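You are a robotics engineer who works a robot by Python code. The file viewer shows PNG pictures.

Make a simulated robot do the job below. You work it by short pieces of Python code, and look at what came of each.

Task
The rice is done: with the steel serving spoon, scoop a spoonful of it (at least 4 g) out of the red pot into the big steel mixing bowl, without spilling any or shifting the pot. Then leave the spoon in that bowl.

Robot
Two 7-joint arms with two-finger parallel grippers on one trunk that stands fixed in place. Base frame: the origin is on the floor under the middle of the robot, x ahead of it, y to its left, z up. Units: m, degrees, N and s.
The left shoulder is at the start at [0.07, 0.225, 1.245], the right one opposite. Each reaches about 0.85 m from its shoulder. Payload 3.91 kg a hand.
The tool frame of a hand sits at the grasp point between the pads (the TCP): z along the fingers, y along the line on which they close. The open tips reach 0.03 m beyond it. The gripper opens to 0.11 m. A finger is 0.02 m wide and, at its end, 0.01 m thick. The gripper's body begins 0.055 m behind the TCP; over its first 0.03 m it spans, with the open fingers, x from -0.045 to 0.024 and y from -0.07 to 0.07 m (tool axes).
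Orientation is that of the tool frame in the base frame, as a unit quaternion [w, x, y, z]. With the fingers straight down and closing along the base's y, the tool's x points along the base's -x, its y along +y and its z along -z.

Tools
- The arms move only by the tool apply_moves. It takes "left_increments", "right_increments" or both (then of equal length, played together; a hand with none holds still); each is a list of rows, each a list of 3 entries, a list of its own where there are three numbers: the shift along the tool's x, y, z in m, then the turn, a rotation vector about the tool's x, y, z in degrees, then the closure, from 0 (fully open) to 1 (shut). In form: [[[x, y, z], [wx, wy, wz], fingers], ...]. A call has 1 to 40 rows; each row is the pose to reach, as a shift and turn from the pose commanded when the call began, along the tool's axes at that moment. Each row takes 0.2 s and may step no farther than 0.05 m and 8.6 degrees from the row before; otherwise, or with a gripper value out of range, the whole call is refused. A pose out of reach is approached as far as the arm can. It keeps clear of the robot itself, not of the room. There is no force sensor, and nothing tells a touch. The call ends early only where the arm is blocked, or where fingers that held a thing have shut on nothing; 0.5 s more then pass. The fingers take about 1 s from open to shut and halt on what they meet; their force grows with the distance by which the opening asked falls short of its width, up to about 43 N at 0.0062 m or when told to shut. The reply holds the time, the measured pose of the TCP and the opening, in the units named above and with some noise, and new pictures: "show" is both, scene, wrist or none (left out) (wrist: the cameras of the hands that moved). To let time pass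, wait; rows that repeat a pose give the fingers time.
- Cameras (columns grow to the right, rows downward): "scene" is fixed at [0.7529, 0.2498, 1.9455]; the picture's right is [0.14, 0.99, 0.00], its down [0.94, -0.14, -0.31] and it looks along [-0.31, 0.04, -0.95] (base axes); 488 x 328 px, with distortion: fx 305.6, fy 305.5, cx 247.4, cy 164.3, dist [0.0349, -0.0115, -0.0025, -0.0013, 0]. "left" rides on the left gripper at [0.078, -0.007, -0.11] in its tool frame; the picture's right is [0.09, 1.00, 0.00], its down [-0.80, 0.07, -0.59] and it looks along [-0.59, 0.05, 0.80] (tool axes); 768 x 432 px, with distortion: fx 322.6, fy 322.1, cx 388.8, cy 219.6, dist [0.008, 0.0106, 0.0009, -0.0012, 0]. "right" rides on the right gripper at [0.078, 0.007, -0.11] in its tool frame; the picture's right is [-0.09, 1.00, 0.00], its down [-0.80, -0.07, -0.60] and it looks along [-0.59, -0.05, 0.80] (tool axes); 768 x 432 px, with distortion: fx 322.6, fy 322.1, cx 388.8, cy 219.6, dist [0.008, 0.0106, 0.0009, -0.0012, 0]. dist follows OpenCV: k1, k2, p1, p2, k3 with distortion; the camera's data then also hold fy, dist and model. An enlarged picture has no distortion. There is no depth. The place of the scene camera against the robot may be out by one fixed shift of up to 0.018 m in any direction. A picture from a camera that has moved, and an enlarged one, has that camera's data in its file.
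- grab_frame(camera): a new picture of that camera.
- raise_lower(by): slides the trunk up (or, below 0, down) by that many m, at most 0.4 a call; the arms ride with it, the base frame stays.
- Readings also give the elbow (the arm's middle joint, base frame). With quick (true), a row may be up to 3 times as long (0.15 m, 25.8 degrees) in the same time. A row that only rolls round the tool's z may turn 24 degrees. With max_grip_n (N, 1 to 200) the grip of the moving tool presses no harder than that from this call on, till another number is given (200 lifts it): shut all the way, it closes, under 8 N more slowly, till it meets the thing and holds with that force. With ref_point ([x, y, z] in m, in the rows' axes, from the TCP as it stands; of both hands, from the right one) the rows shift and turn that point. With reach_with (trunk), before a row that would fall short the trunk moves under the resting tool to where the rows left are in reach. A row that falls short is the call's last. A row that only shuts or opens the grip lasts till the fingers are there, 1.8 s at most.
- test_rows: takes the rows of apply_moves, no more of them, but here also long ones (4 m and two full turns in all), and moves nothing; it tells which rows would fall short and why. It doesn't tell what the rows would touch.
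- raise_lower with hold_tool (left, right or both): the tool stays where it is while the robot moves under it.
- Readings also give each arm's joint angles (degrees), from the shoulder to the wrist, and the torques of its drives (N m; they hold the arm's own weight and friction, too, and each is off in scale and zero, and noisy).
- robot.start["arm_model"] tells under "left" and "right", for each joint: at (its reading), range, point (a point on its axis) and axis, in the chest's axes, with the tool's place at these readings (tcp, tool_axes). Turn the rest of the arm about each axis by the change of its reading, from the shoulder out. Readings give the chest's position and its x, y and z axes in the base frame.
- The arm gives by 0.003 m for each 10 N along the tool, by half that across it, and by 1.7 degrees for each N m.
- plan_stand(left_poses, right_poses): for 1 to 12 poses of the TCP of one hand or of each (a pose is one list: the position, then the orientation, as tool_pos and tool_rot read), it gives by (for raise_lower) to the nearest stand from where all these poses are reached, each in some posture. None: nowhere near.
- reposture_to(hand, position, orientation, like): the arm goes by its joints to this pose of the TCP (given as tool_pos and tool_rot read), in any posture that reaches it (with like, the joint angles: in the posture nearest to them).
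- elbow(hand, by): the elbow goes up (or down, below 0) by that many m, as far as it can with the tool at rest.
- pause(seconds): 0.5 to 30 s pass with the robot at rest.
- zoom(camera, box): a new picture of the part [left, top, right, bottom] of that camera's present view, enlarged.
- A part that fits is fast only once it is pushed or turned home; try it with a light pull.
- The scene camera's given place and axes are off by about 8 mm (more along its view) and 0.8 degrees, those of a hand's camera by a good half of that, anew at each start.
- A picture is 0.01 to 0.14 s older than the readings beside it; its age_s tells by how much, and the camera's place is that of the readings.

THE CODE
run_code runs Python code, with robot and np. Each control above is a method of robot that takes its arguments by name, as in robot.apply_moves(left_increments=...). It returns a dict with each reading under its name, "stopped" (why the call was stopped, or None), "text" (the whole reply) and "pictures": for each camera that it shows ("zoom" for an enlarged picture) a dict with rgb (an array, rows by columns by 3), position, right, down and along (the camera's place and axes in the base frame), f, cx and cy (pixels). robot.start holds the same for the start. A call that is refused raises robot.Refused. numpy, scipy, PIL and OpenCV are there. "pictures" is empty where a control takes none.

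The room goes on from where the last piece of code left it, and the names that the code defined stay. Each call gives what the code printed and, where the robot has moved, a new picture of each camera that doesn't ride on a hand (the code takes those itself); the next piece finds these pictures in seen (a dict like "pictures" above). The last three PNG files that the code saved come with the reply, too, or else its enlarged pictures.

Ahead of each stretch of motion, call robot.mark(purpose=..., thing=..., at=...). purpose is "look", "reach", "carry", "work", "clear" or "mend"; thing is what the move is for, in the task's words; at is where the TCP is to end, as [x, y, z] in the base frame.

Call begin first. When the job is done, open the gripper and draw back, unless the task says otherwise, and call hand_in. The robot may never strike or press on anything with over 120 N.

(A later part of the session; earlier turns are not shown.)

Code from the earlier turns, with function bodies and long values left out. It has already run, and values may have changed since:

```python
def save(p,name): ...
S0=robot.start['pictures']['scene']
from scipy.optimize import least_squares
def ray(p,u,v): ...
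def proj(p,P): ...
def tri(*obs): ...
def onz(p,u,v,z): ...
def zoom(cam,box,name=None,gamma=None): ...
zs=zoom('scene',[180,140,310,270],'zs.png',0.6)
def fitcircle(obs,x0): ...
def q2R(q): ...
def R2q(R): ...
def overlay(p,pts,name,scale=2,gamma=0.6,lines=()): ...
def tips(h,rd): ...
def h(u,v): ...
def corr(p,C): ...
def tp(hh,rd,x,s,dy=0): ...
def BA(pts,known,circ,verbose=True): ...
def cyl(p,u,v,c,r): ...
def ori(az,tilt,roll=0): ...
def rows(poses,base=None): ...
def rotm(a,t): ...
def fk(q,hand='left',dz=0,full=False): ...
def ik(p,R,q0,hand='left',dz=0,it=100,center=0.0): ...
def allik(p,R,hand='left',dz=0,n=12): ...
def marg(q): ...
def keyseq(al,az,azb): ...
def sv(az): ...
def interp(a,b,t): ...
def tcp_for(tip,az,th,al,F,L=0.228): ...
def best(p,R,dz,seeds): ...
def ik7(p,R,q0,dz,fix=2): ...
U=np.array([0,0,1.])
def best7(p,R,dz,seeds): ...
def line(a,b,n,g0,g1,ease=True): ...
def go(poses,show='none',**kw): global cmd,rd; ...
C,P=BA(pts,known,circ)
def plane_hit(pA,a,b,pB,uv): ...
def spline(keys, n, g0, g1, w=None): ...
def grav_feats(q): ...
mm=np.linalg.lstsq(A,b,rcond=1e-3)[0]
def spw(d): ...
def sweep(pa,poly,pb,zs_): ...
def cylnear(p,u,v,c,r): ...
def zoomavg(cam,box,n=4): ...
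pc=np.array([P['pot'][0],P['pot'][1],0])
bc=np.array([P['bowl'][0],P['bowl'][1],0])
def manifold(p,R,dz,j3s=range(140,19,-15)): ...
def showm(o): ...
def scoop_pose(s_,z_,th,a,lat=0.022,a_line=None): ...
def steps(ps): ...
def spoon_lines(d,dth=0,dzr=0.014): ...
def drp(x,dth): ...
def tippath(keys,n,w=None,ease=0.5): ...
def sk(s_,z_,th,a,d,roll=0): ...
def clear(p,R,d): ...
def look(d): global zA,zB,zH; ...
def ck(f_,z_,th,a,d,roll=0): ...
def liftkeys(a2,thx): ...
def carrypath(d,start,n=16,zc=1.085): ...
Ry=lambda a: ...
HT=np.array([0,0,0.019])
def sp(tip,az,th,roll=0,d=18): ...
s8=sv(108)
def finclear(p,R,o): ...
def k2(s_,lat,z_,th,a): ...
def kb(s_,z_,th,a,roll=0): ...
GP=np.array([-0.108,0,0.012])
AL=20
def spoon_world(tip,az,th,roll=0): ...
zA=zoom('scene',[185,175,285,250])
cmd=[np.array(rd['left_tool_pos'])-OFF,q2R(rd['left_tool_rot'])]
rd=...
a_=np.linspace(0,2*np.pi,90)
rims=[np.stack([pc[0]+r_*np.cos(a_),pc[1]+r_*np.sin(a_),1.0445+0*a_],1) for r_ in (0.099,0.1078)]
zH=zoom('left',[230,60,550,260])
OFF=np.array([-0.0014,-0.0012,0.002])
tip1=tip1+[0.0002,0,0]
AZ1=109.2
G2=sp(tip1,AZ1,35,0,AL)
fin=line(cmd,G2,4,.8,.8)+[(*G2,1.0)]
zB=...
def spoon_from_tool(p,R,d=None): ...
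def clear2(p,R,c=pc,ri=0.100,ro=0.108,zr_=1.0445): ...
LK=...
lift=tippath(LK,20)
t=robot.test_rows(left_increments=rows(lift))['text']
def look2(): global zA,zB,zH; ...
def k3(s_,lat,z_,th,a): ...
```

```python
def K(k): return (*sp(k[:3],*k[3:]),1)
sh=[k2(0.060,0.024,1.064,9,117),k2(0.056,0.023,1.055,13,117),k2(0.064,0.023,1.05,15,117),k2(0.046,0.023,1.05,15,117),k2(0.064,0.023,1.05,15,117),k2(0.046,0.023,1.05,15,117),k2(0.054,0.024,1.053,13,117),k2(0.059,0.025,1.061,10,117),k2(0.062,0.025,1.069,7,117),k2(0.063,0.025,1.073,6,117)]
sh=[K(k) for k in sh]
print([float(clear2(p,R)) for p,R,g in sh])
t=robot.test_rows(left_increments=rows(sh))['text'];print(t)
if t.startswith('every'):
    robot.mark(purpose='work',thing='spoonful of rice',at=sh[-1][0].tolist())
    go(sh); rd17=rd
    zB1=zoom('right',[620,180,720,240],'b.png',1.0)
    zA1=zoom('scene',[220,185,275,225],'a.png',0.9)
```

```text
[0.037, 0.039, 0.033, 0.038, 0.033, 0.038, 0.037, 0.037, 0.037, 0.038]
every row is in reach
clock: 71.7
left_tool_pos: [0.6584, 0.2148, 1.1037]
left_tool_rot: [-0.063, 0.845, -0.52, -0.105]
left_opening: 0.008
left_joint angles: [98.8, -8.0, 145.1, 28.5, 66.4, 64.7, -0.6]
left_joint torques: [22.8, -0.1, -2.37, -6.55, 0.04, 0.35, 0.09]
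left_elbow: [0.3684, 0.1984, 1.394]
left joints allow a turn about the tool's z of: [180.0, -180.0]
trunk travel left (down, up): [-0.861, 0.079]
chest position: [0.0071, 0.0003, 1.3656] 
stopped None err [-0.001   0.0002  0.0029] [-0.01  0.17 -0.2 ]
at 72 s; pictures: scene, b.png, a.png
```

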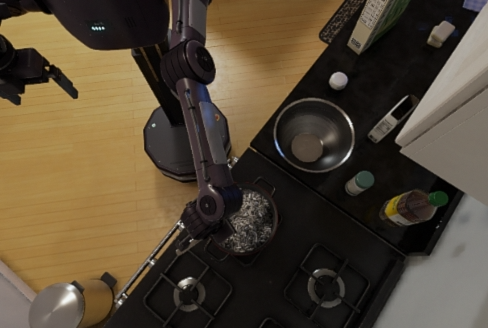

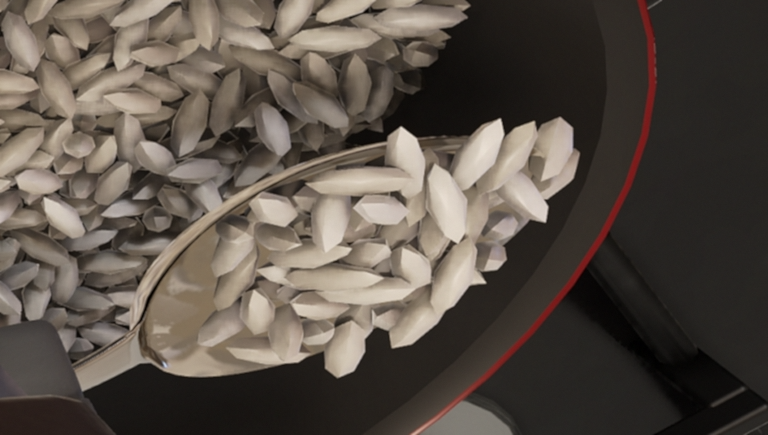

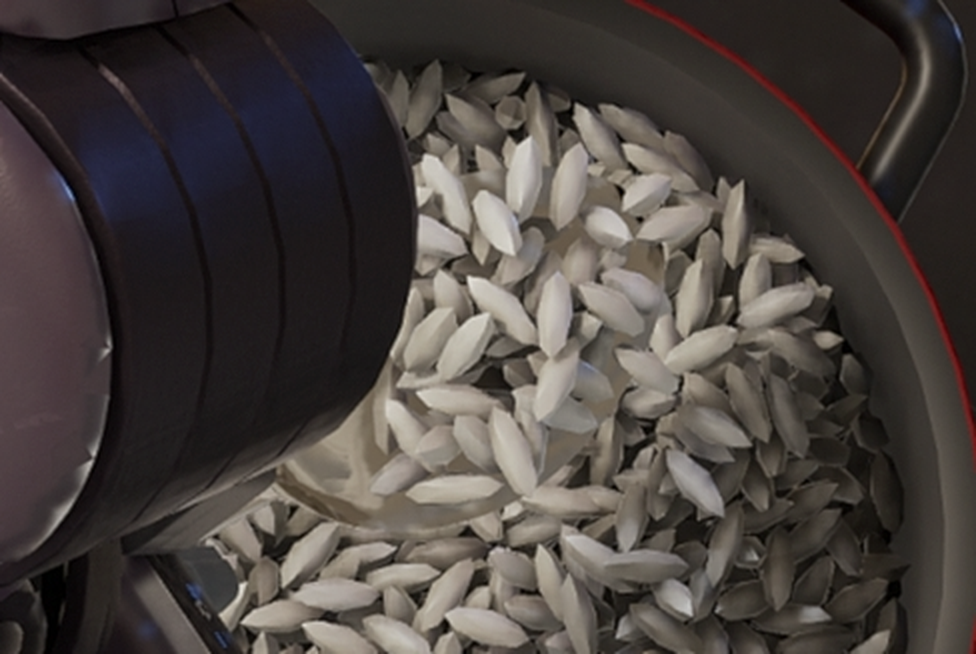

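```python
kS=k2(0.063,0.025,1.073,6,117); cen=np.array(kS[:3])*[1,1,0]-0.04*sv(117)
def kc(f_,z_,th,a,bow=0): return [*(cen+(bc-cen)*f_+bow*sv(40)+0.04*sv(a)+z_*U),a,th,0,AL]
for ab,am,bow in ((145,134,0.0),(150,138,0.015),(155,140,0.03)):
    ks=[kS,kc(0.25,1.077,5,117+(am-117)*.55,bow*.7),kc(0.5,1.078,4,am,bow),kc(0.8,1.072,5,ab-3,bow*.5),kc(0.97,1.045,10,ab),kb(0.042,1.0,23,ab),kb(0.038,0.958,38,ab),kb(0.015,0.945,70,ab)]
    ps_=tippath(ks,40,w=[1,1,1.2,1,.9,1,1.8],ease=0.7)
    t=robot.test_rows(left_increments=rows(ps_))['text'];print(ab,steps(ps_),t)
    if t.startswith('every'): break
print([float(min(clear2(p,R),clear2(p,R,bc,0.121,0.131,1.040))) for p,R,g in ps_])
cs=np.array([(lambda o,Rs:o+Rs@[-0.18,0,0.014])(*spoon_from_tool(p+OFF,R)) for p,R,g in [(*cmd,1)]*2+ps_])
print((np.linalg.norm(np.diff(cs,2,axis=0),axis=1)/0.04).round(2))
print([ik7(p,R,[100,0,143,60,60,10,-50.],0.122)[0][[1,3,4]].round().tolist() for p,R,g in ps_[::3]])
```

```text
145 (np.float64(0.022), np.float64(4.3)) every row is in reach
[0.036, 0.032, 0.028, 0.023, 0.016, 0.015, 0.017, 0.019, 0.02, 0.024, 0.036, 0.028, 0.021, 0.021, 0.022, 0.023, 0.032, 0.032, 0.03, 0.029, 0.025, 0.021, 0.019, 0.019, 0.018, 0.017, 0.017, 0.021, 0.028, 0.037, 0.044, 0.052, 0.059, 0.065, 0.071, 0.076, 0.08, 0.084, 0.087, 0.089]
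[0.14 0.04 0.04 0.04 0.03 0.03 0.03 0.03 0.03 0.02 0.02 0.02 0.02 0.04 0.02 0.02 0.05 0.05 0.07 0.08 0.14 0.1  0.05 0.04 0.06 0.02 0.04 0.09 0.11 0.02 0.01
 0.01 0.01 0.   0.   0.   0.   0.   0.   0.  ]
[[-5.0, 20.0, 73.0], [-9.0, 38.0, 61.0], [-11.0, 52.0, 53.0], [-11.0, 62.0, 47.0], [-8.0, 71.0, 40.0], [-3.0, 78.0, 33.0], [3.0, 83.0, 27.0], [10.0, 87.0, 26.0], [19.0, 90.0, 29.0], [28.0, 91.0, 34.0], [40.0, 93.0, 35.0], [56.0, 93.0, 25.0], [45.0, 85.0, 74.0], [46.0, 82.0, 85.0]]
at 72 s; pictures: scene
```

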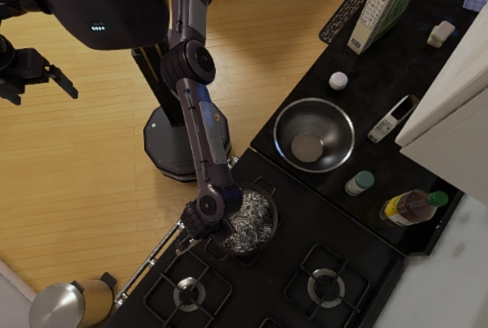

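```python
ab=145
ks=[kS,kc(0.1,1.076,5.5,118.5),kc(0.25,1.078,5,124.5),kc(0.5,1.078,4,134),kc(0.8,1.072,5,ab-3),kc(0.97,1.045,10,ab),kb(0.042,1.0,23,ab),kb(0.038,0.958,38,ab),kb(0.015,0.945,70,ab)]
ps_=tippath(ks,40,w=[.4,.6,1,1.2,1,.9,1,1.8],ease=0.7)
t=robot.test_rows(left_increments=rows(ps_))['text'];print(steps(ps_),t)
if t.startswith('every'):
    robot.mark(purpose='carry',thing='spoonful of rice into the big steel mixing bowl',at=ps_[-1][0].tolist())
    go(ps_); rd18=rd
    zA=zoom('scene',[200,85,365,235],'a.png',0.6)
    Lx=robot.grab_frame(camera='left')['pictures']['left'];Lx['cam']='l'
    brims=[np.stack([bc[0]+r_*np.cos(a_),bc[1]+r_*np.sin(a_),z_+0*a_],1) for r_,z_ in ((0.1302,1.039),(0.055,0.917))]
    o,Rs=spoon_from_tool(np.array(rd['left_tool_pos']),q2R(rd['left_tool_rot'])); sw={'left_tool_pos':o,'left_tool_rot':R2q(Rs)}
    overlay(corr(Lx,C),[],'b.png',lines=brims+spoon_lines(sw),gamma=0.8)
```

```text
(np.float64(0.022), np.float64(4.3)) every row is in reach
clock: 80.5
left_tool_pos: [0.4237, 0.5285, 1.0596]
left_tool_rot: [0.124, 0.864, -0.273, 0.404]
left_opening: 0.008
left_joint angles: [122.3, 48.2, 133.7, 84.1, 73.8, 13.0, -67.1]
left_joint torques: [9.6, -8.19, -1.03, -4.51, 1.72, -0.44, 0.11]
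left_elbow: [0.2373, 0.4588, 1.4515]
left joints allow a turn about the tool's z of: [110.0, -260.0]
trunk travel left (down, up): [-0.861, 0.079]
chest position: [0.0045, 0.0017, 1.3637] 
stopped None err [-0.0012  0.0016  0.002 ] [ 0.29 -0.21  0.1 ]
at 81 s; pictures: scene, a.png, b.png
```

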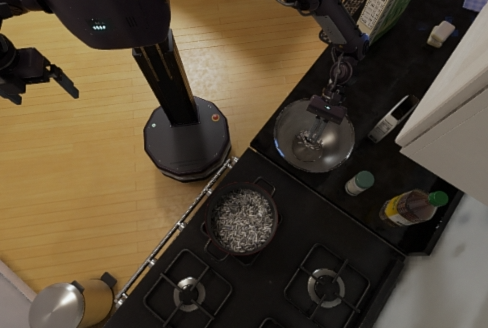

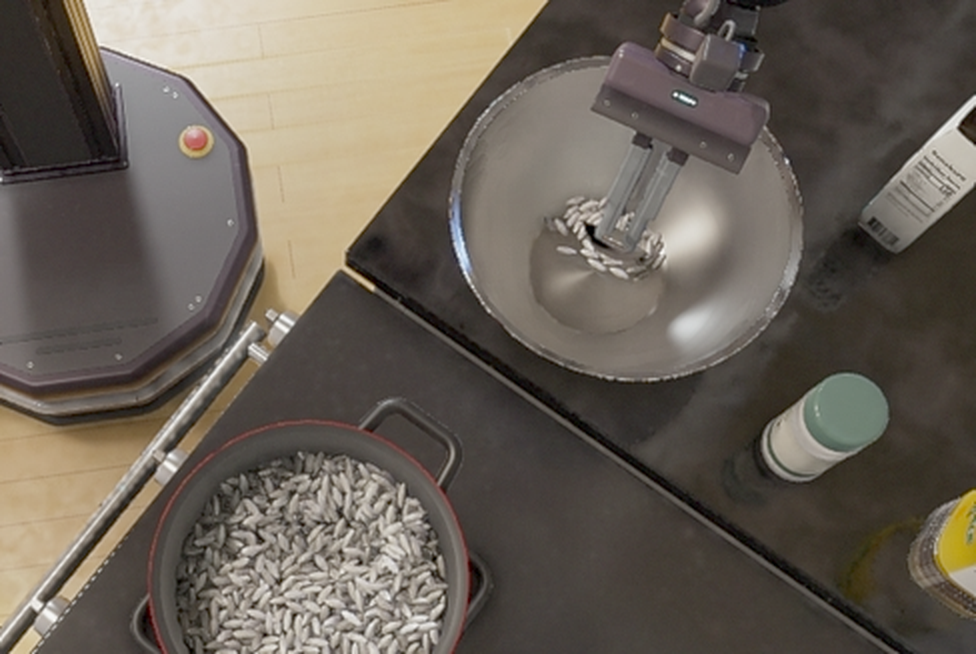

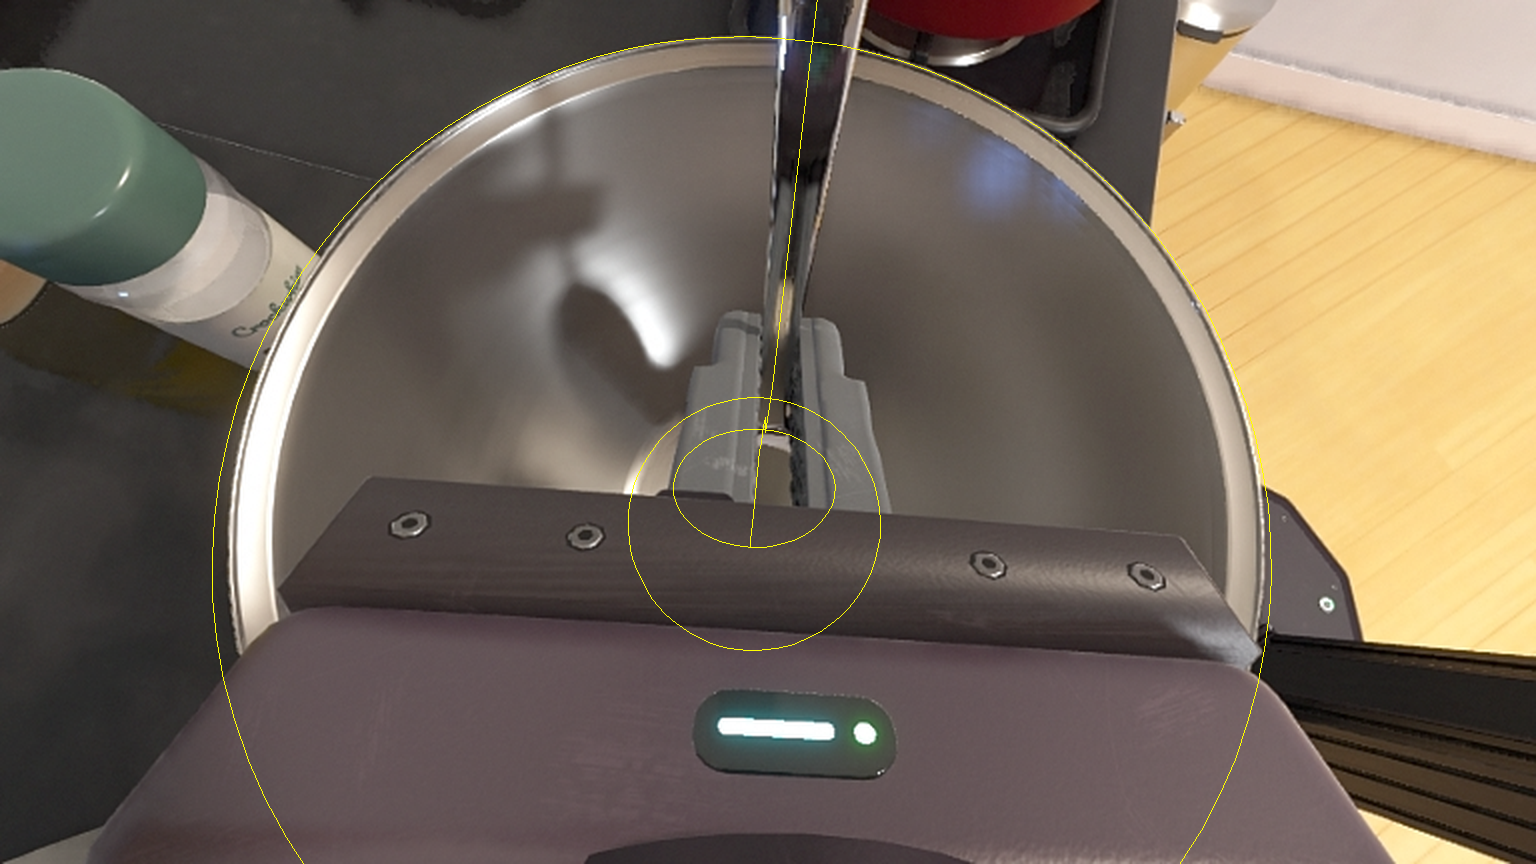

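```python
zA=zoom('scene',[275,105,350,165]); zA['cam']='s'
overlay(corr(zA,C),[bc+s_*sv(145)+0.92*U for s_ in (0,.02,.04,.06)],'a.png',scale=3,gamma=0.7)
for s_,z_ in ((0.0,0.921),(0.03,0.928),(0.04,0.928)):
    print(s_,[(th,float(clear2(*K(kb(s_,z_,th,145))[:2],bc,0.123,0.131,1.039))) for th in range(35,50)])
```

```text
0.0 [(35, 0.0), (36, 0.0), (37, 0.0), (38, 0.0), (39, 0.0), (40, 0.0), (41, 0.0), (42, 0.0), (43, 0.0), (44, 0.0), (45, 0.0), (46, 0.0), (47, 0.001), (48, 0.004), (49, 0.007)]
0.03 [(35, 0.0), (36, 0.0), (37, 0.0), (38, 0.0), (39, 0.0), (40, 0.003), (41, 0.006), (42, 0.009), (43, 0.013), (44, 0.016), (45, 0.019), (46, 0.023), (47, 0.026), (48, 0.029), (49, 0.032)]
0.04 [(35, 0.0), (36, 0.0), (37, 0.0), (38, 0.002), (39, 0.005), (40, 0.008), (41, 0.012), (42, 0.015), (43, 0.019), (44, 0.022), (45, 0.026), (46, 0.029), (47, 0.032), (48, 0.036), (49, 0.039)]
at 81 s; pictures: a.png
```

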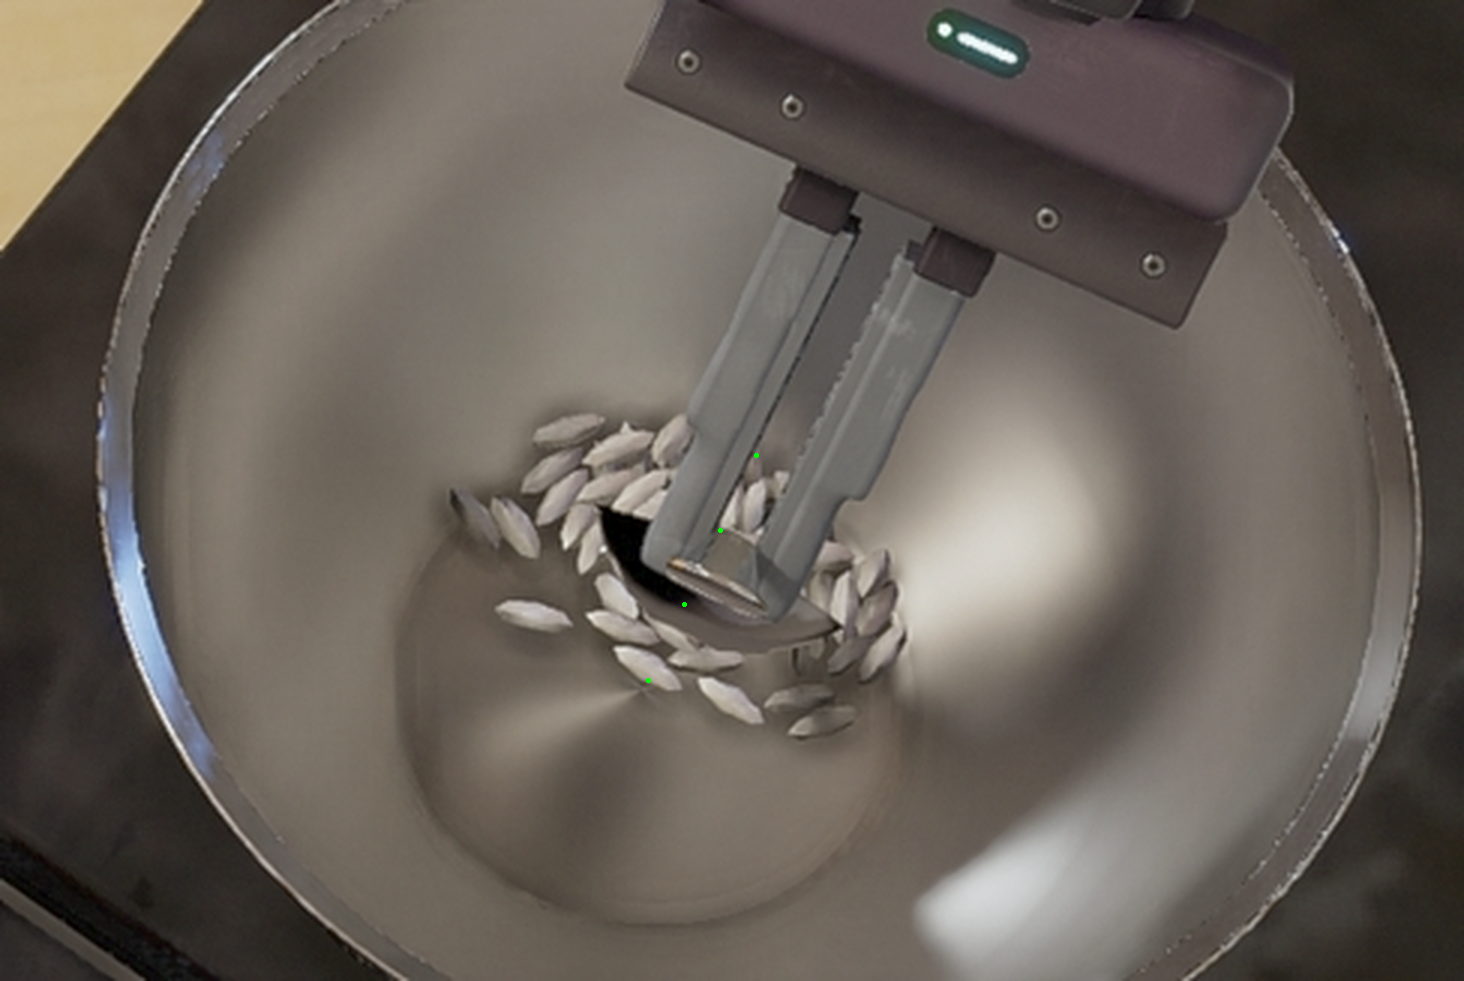

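```python
ks=[kb(0.015,0.945,70,145),kb(0.028,0.942,50,145),kb(0.035,0.931,38.5,145)]
ps_=tippath(ks,11,ease=0.9)
print([float(clear2(p,R,bc,0.123,0.131,1.039)) for p,R,g in ps_])
t=robot.test_rows(left_increments=rows(ps_))['text'];print(steps(ps_),t)
if t.startswith('every'):
    robot.mark(purpose='carry',thing='steel serving spoon',at=ps_[-1][0].tolist())
    go(ps_); rd19=rd
    print((np.array(rd['left_joint torques'])-grav_feats(rd['left_joint angles'])[0]@mm).round(2),(np.array(rd18['left_joint torques'])-grav_feats(rd18['left_joint angles'])[0]@mm).round(2))
    zA=zoom('scene',[265,90,365,180],'a.png',0.7)
    Lx=robot.grab_frame(camera='left')['pictures']['left'];Lx['cam']='l'
    o,Rs=spoon_from_tool(np.array(rd['left_tool_pos']),q2R(rd['left_tool_rot'])); sw={'left_tool_pos':o,'left_tool_rot':R2q(Rs)}
    overlay(corr(Lx,C),[],'b.png',lines=brims+spoon_lines(sw),gamma=0.8)
```

```text
[0.09, 0.085, 0.079, 0.071, 0.06, 0.049, 0.038, 0.026, 0.015, 0.007, 0.003]
(np.float64(0.008), np.float64(4.1)) every row is in reach
clock: 84.4
left_tool_pos: [0.4544, 0.5058, 1.0188]
left_tool_rot: [0.046, 0.941, -0.297, 0.156]
left_opening: 0.008
left_joint angles: [114.0, 20.5, 133.4, 88.4, 53.8, 12.0, -51.5]
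left_joint torques: [14.63, -4.59, -4.0, -3.87, 0.68, -0.3, 0.05]
left_elbow: [0.329, 0.3427, 1.4676]
left joints allow a turn about the tool's z of: [130.0, -230.0]
trunk travel left (down, up): [-0.861, 0.079]
chest position: [0.0047, 0.0017, 1.3651] 
stopped None err [-0.0004 -0.0001  0.0039] [ 0.16 -0.38  0.02]
[-0.18 -0.15  0.16 -0.23  0.19 -0.14  0.05] [-0.44  0.12  0.24 -0.76  0.32 -0.21  0.11]
at 85 s; pictures: scene, a.png, b.png
```

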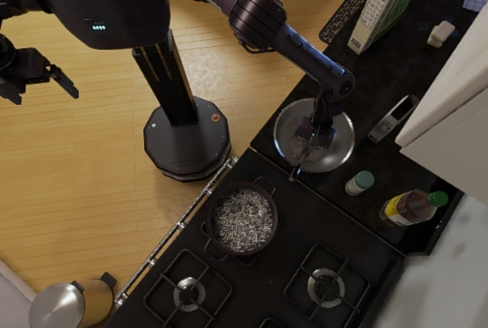

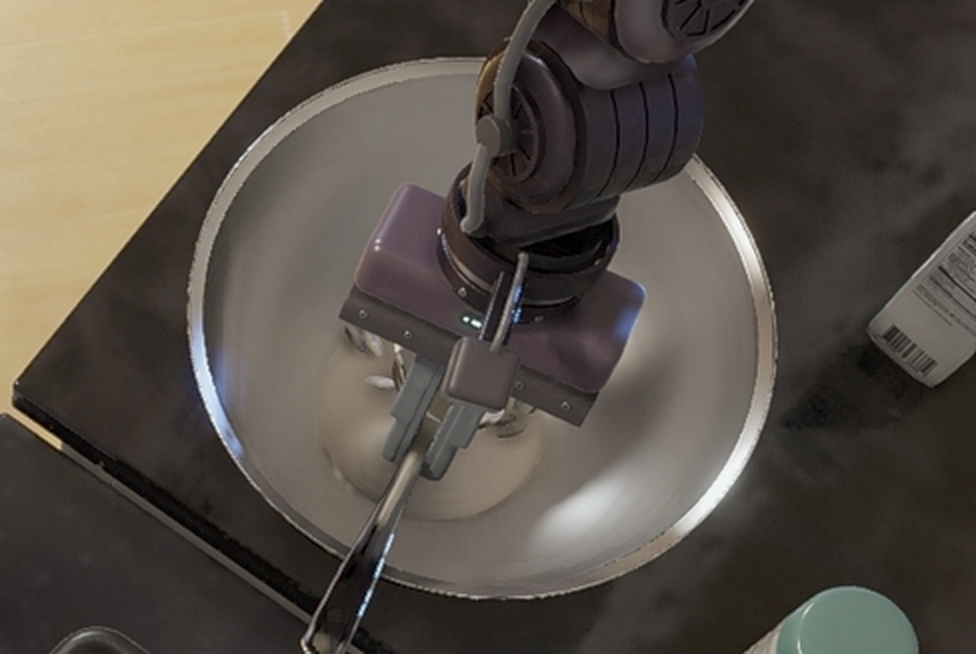

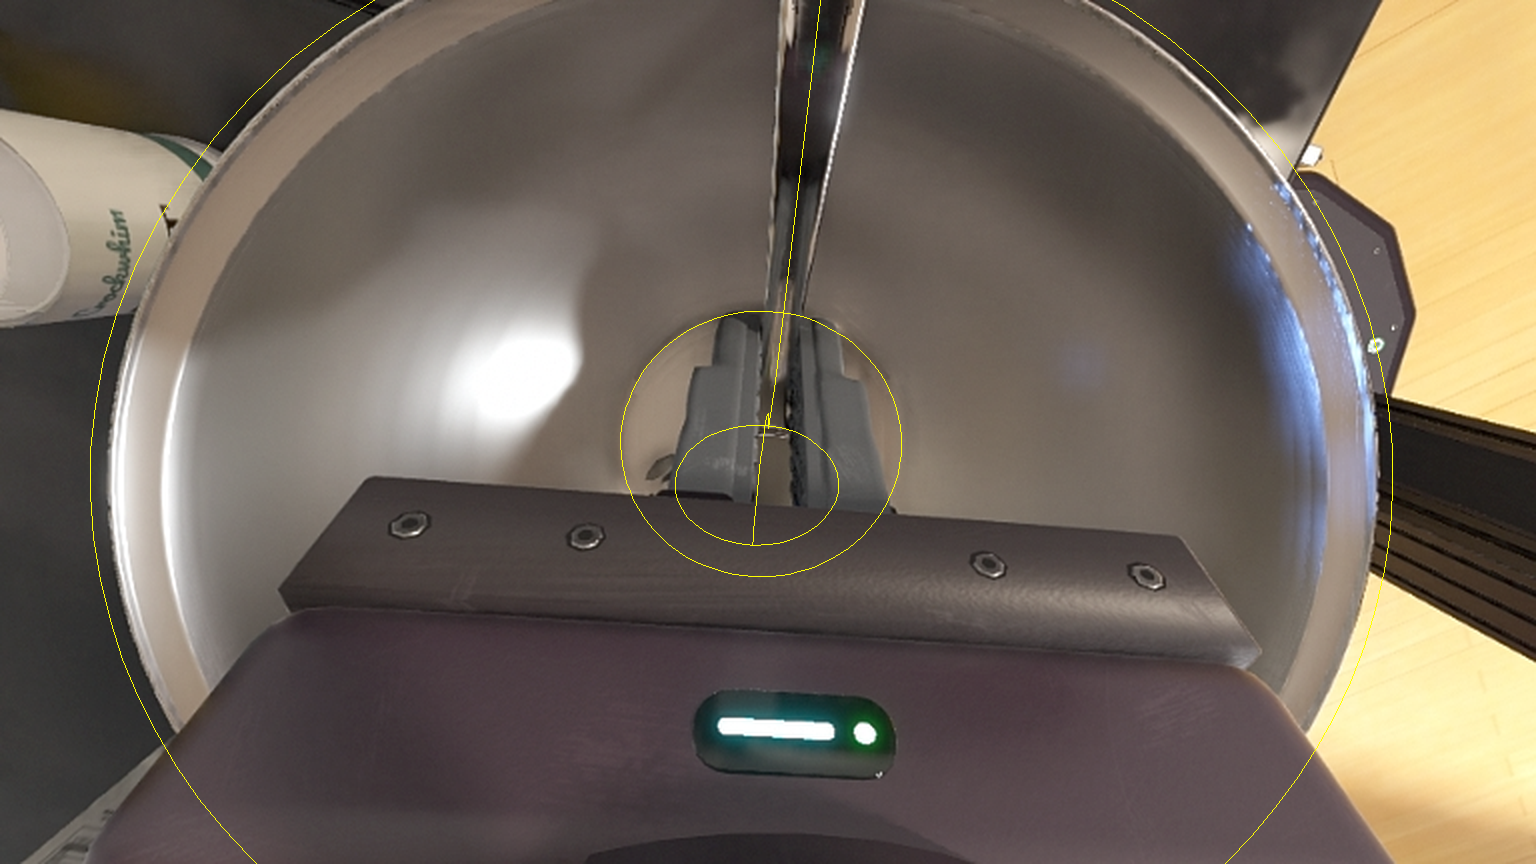

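```python
pA=K(kb(0.035,0.9285,37.7,145))[:2]; pB=K(kb(0.035,0.927,37.2,145))[:2]
up=spline([pB,(pB[0]-0.07*pB[1][:,2],pB[1]),(np.array([0.40,0.52,1.15]),ori(138,-12)),(np.array([0.31,0.50,1.20]),ori(125,-4))],10,0.6,0.0)
ps_=[(*pA,1),(*pB,1),(*pB,0.65)]+up
t=robot.test_rows(left_increments=rows(ps_))['text'];print(steps(ps_),t)
if t.startswith('every'):
    robot.mark(purpose='carry',thing='steel serving spoon',at=pB[0].tolist())
    go(ps_[:2])
    robot.mark(purpose='clear',thing='steel serving spoon',at=ps_[-1][0].tolist())
    go(ps_[2:])
    zA=zoom('scene',[275,110,350,190],'a.png',0.7)
    zW=zoom('scene',[180,140,310,270],'b.png',0.6)
    zC=zoom('scene',[285,125,335,165],'c.png',0.7)
```

```text
(np.float64(0.033), np.float64(4.3)) every row is in reach
clock: 85.6
left_tool_pos: [0.4562, 0.5046, 1.0137]
left_tool_rot: [0.045, 0.942, -0.3, 0.143]
left_opening: 0.008
left_joint angles: [111.9, 19.0, 132.9, 87.1, 54.4, 11.7, -49.4]
left_joint torques: [13.56, -3.79, -4.2, -3.98, 0.41, -0.1, 0.1]
left_elbow: [0.3346, 0.335, 1.4559]
left joints allow a turn about the tool's z of: [140.0, -230.0]
trunk travel left (down, up): [-0.861, 0.079]
chest position: [0.0041, 0.0018, 1.365] 
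stopped None err [-0.0002 -0.0002  0.0046] [ 0.02 -0.07 -0.32]
clock: 89.6
left_tool_pos: [0.3086, 0.4998, 1.2029]
left_tool_rot: [0.014, 0.885, -0.464, 0.032]
left_opening: 0.11
left_joint angles: [129.3, -2.6, 99.8, 116.3, 68.7, 30.4, -80.4]
left_joint torques: [10.79, -3.72, -6.34, -4.67, 0.27, -0.04, 0.04]
left_elbow: [0.3052, 0.2299, 1.5566]
left joints allow a turn about the tool's z of: [90.0, -270.0]
trunk travel left (down, up): [-0.861, 0.079]
chest position: [0.0037, 0.0006, 1.3665] 
stopped None err [-0.0014 -0.0002  0.0029] [ 0.17 -0.23 -0.33]
at 90 s; pictures: scene, a.png, b.png, c.png
```

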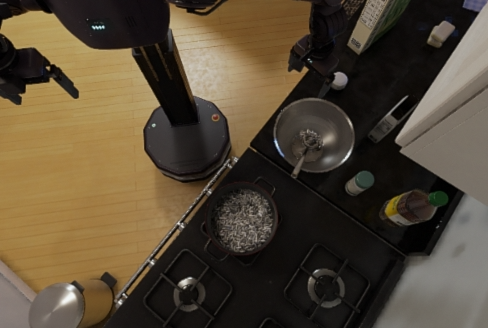

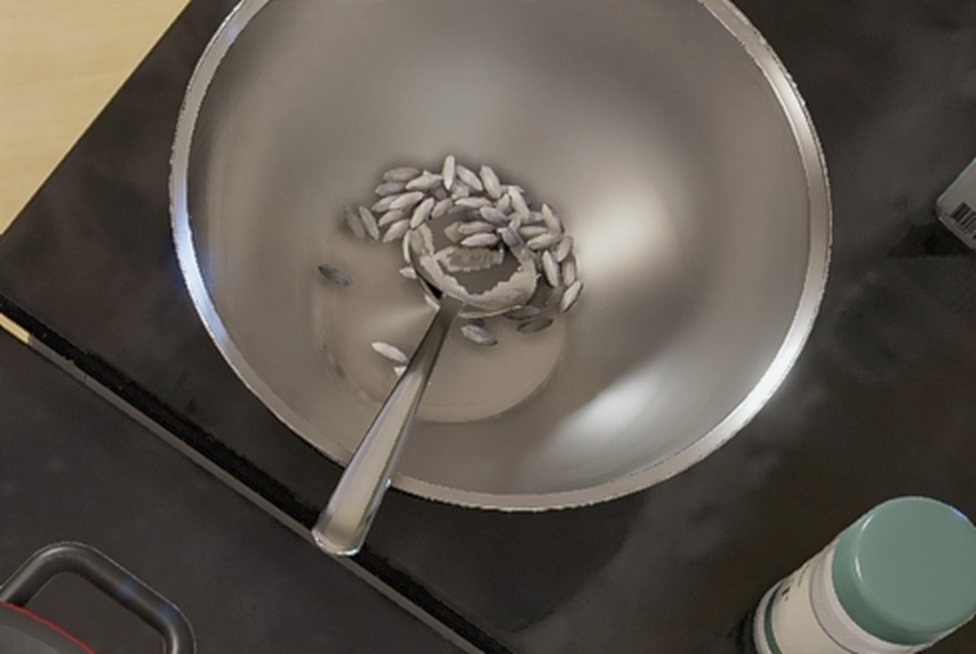

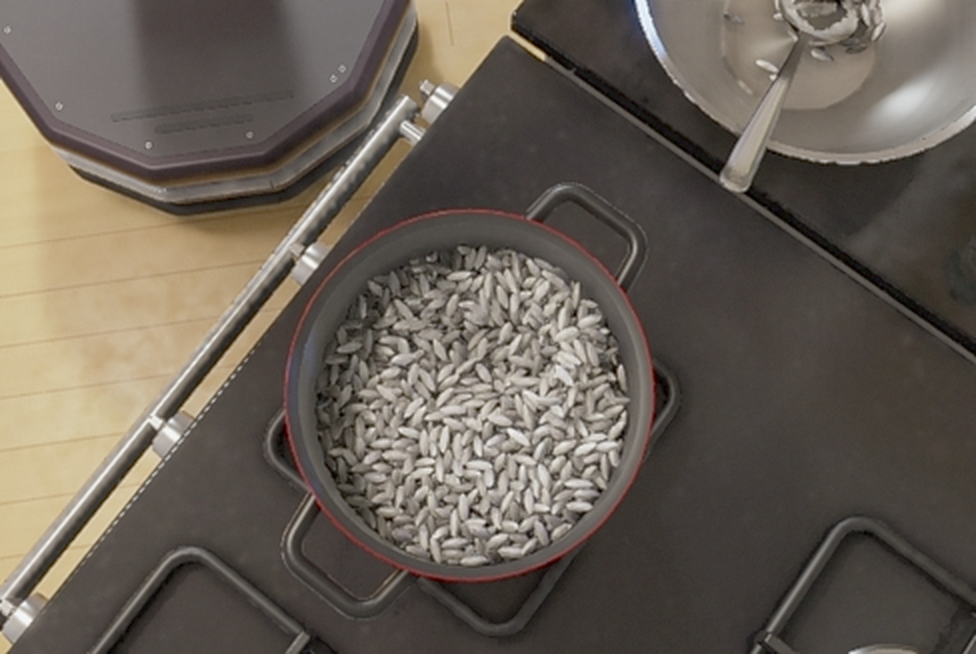

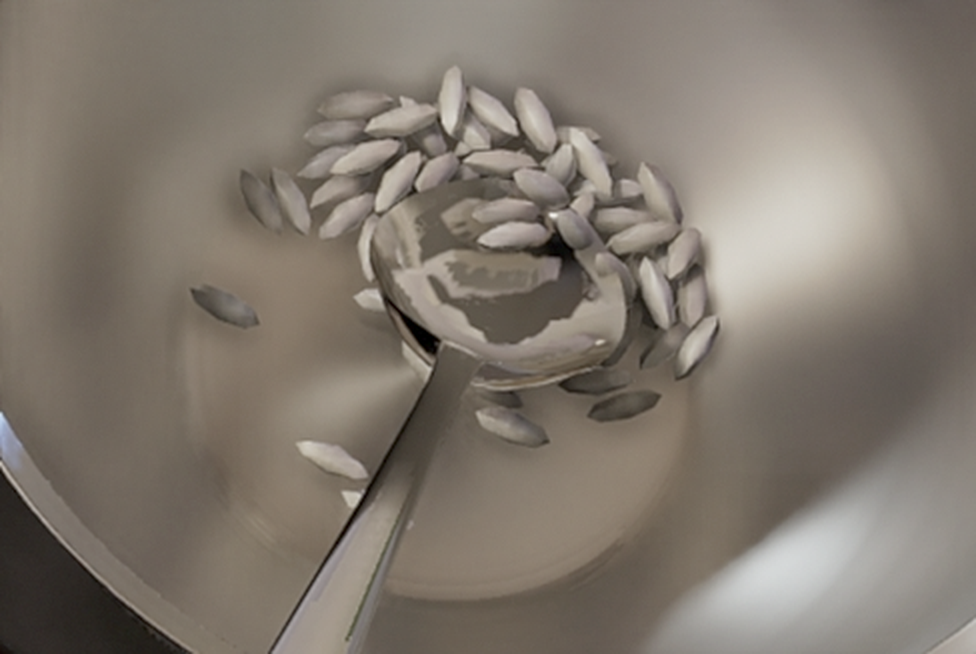

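```python
def rimfit(p):
    im=p['rgb'].astype(int); m=(im[...,0]>im[...,1]*2.0+8)&(im[...,0]>25); m[:90]=0; m[:,:135]=0
    vs,us=np.nonzero(m); X=np.array([onz(corr(zs,C),u,v,1.0435)[:2] for u,v in zip(us,vs)])
    return least_squares(lambda c:np.linalg.norm(X-c[:2],axis=1)-c[2],[.65,.26,.107]).x.round(4)
print(rimfit(zs),rimfit(zW))
zC['cam']='s'
print('grain size',np.linalg.norm(onz(corr(zC,C),*h(297,443),.92)-onz(corr(zC,C),*h(368,476),.92)),np.linalg.norm(onz(corr(zC,C),*h(439,100),.925)-onz(corr(zC,C),*h(467,102),.925)))
zoom('scene',[170,70,400,260],'a.png',0.55)
zoom('right',[480,0,768,250],'b.png',0.55)
zoom('scene',[275,110,350,190],'c.png',0.7);
```

```text
[0.6507 0.2621 0.108 ] [0.6506 0.2621 0.108 ]
grain size 0.016900310277600188 0.006205997847938492
at 90 s; pictures: a.png, b.png, c.png
```

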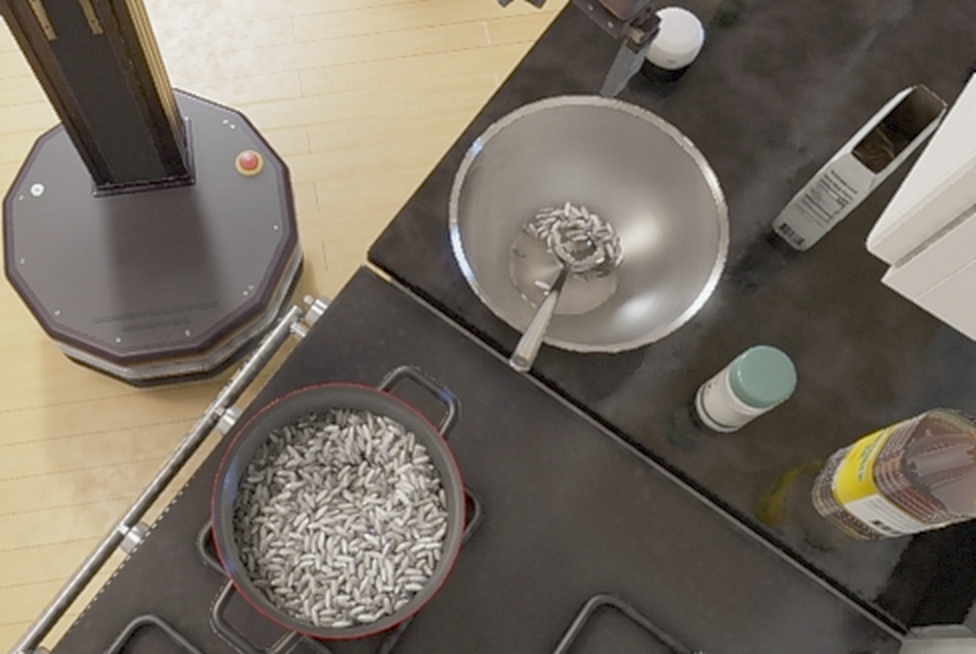

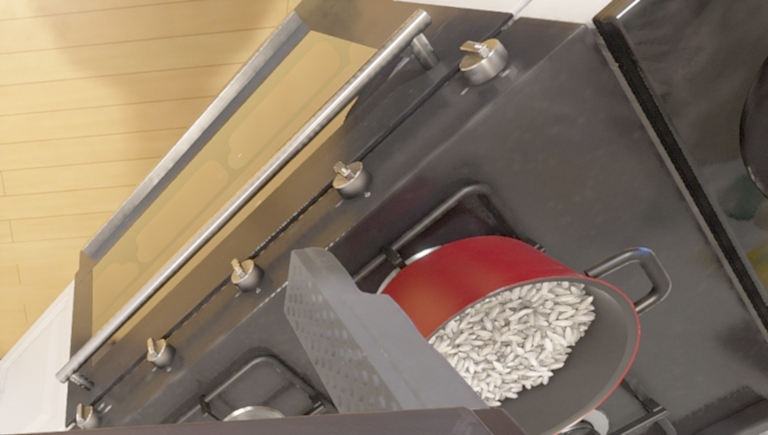

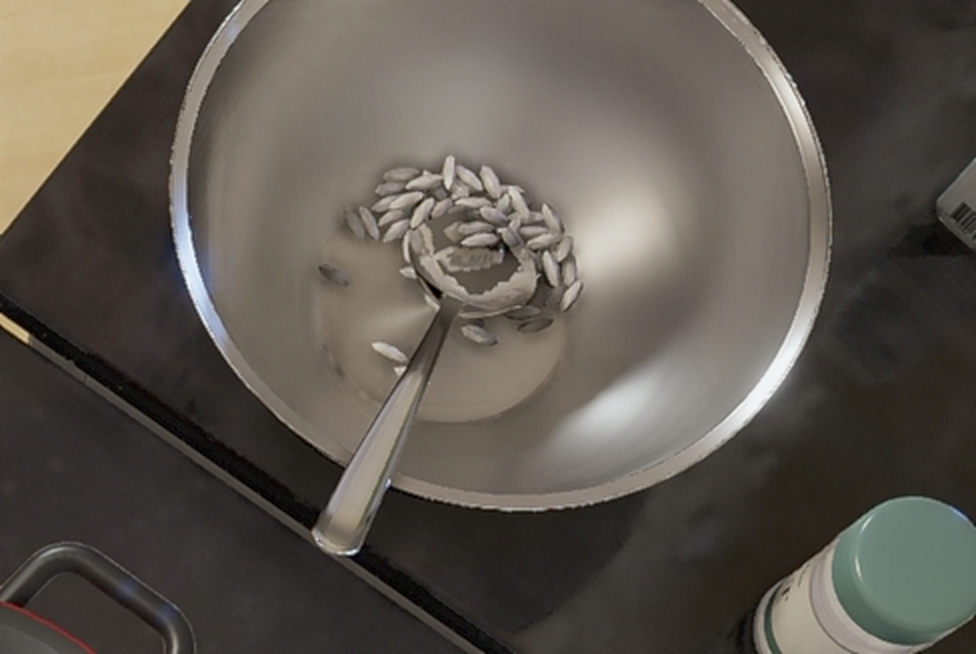

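Request:
hand_in()

```text
Handed in.
```

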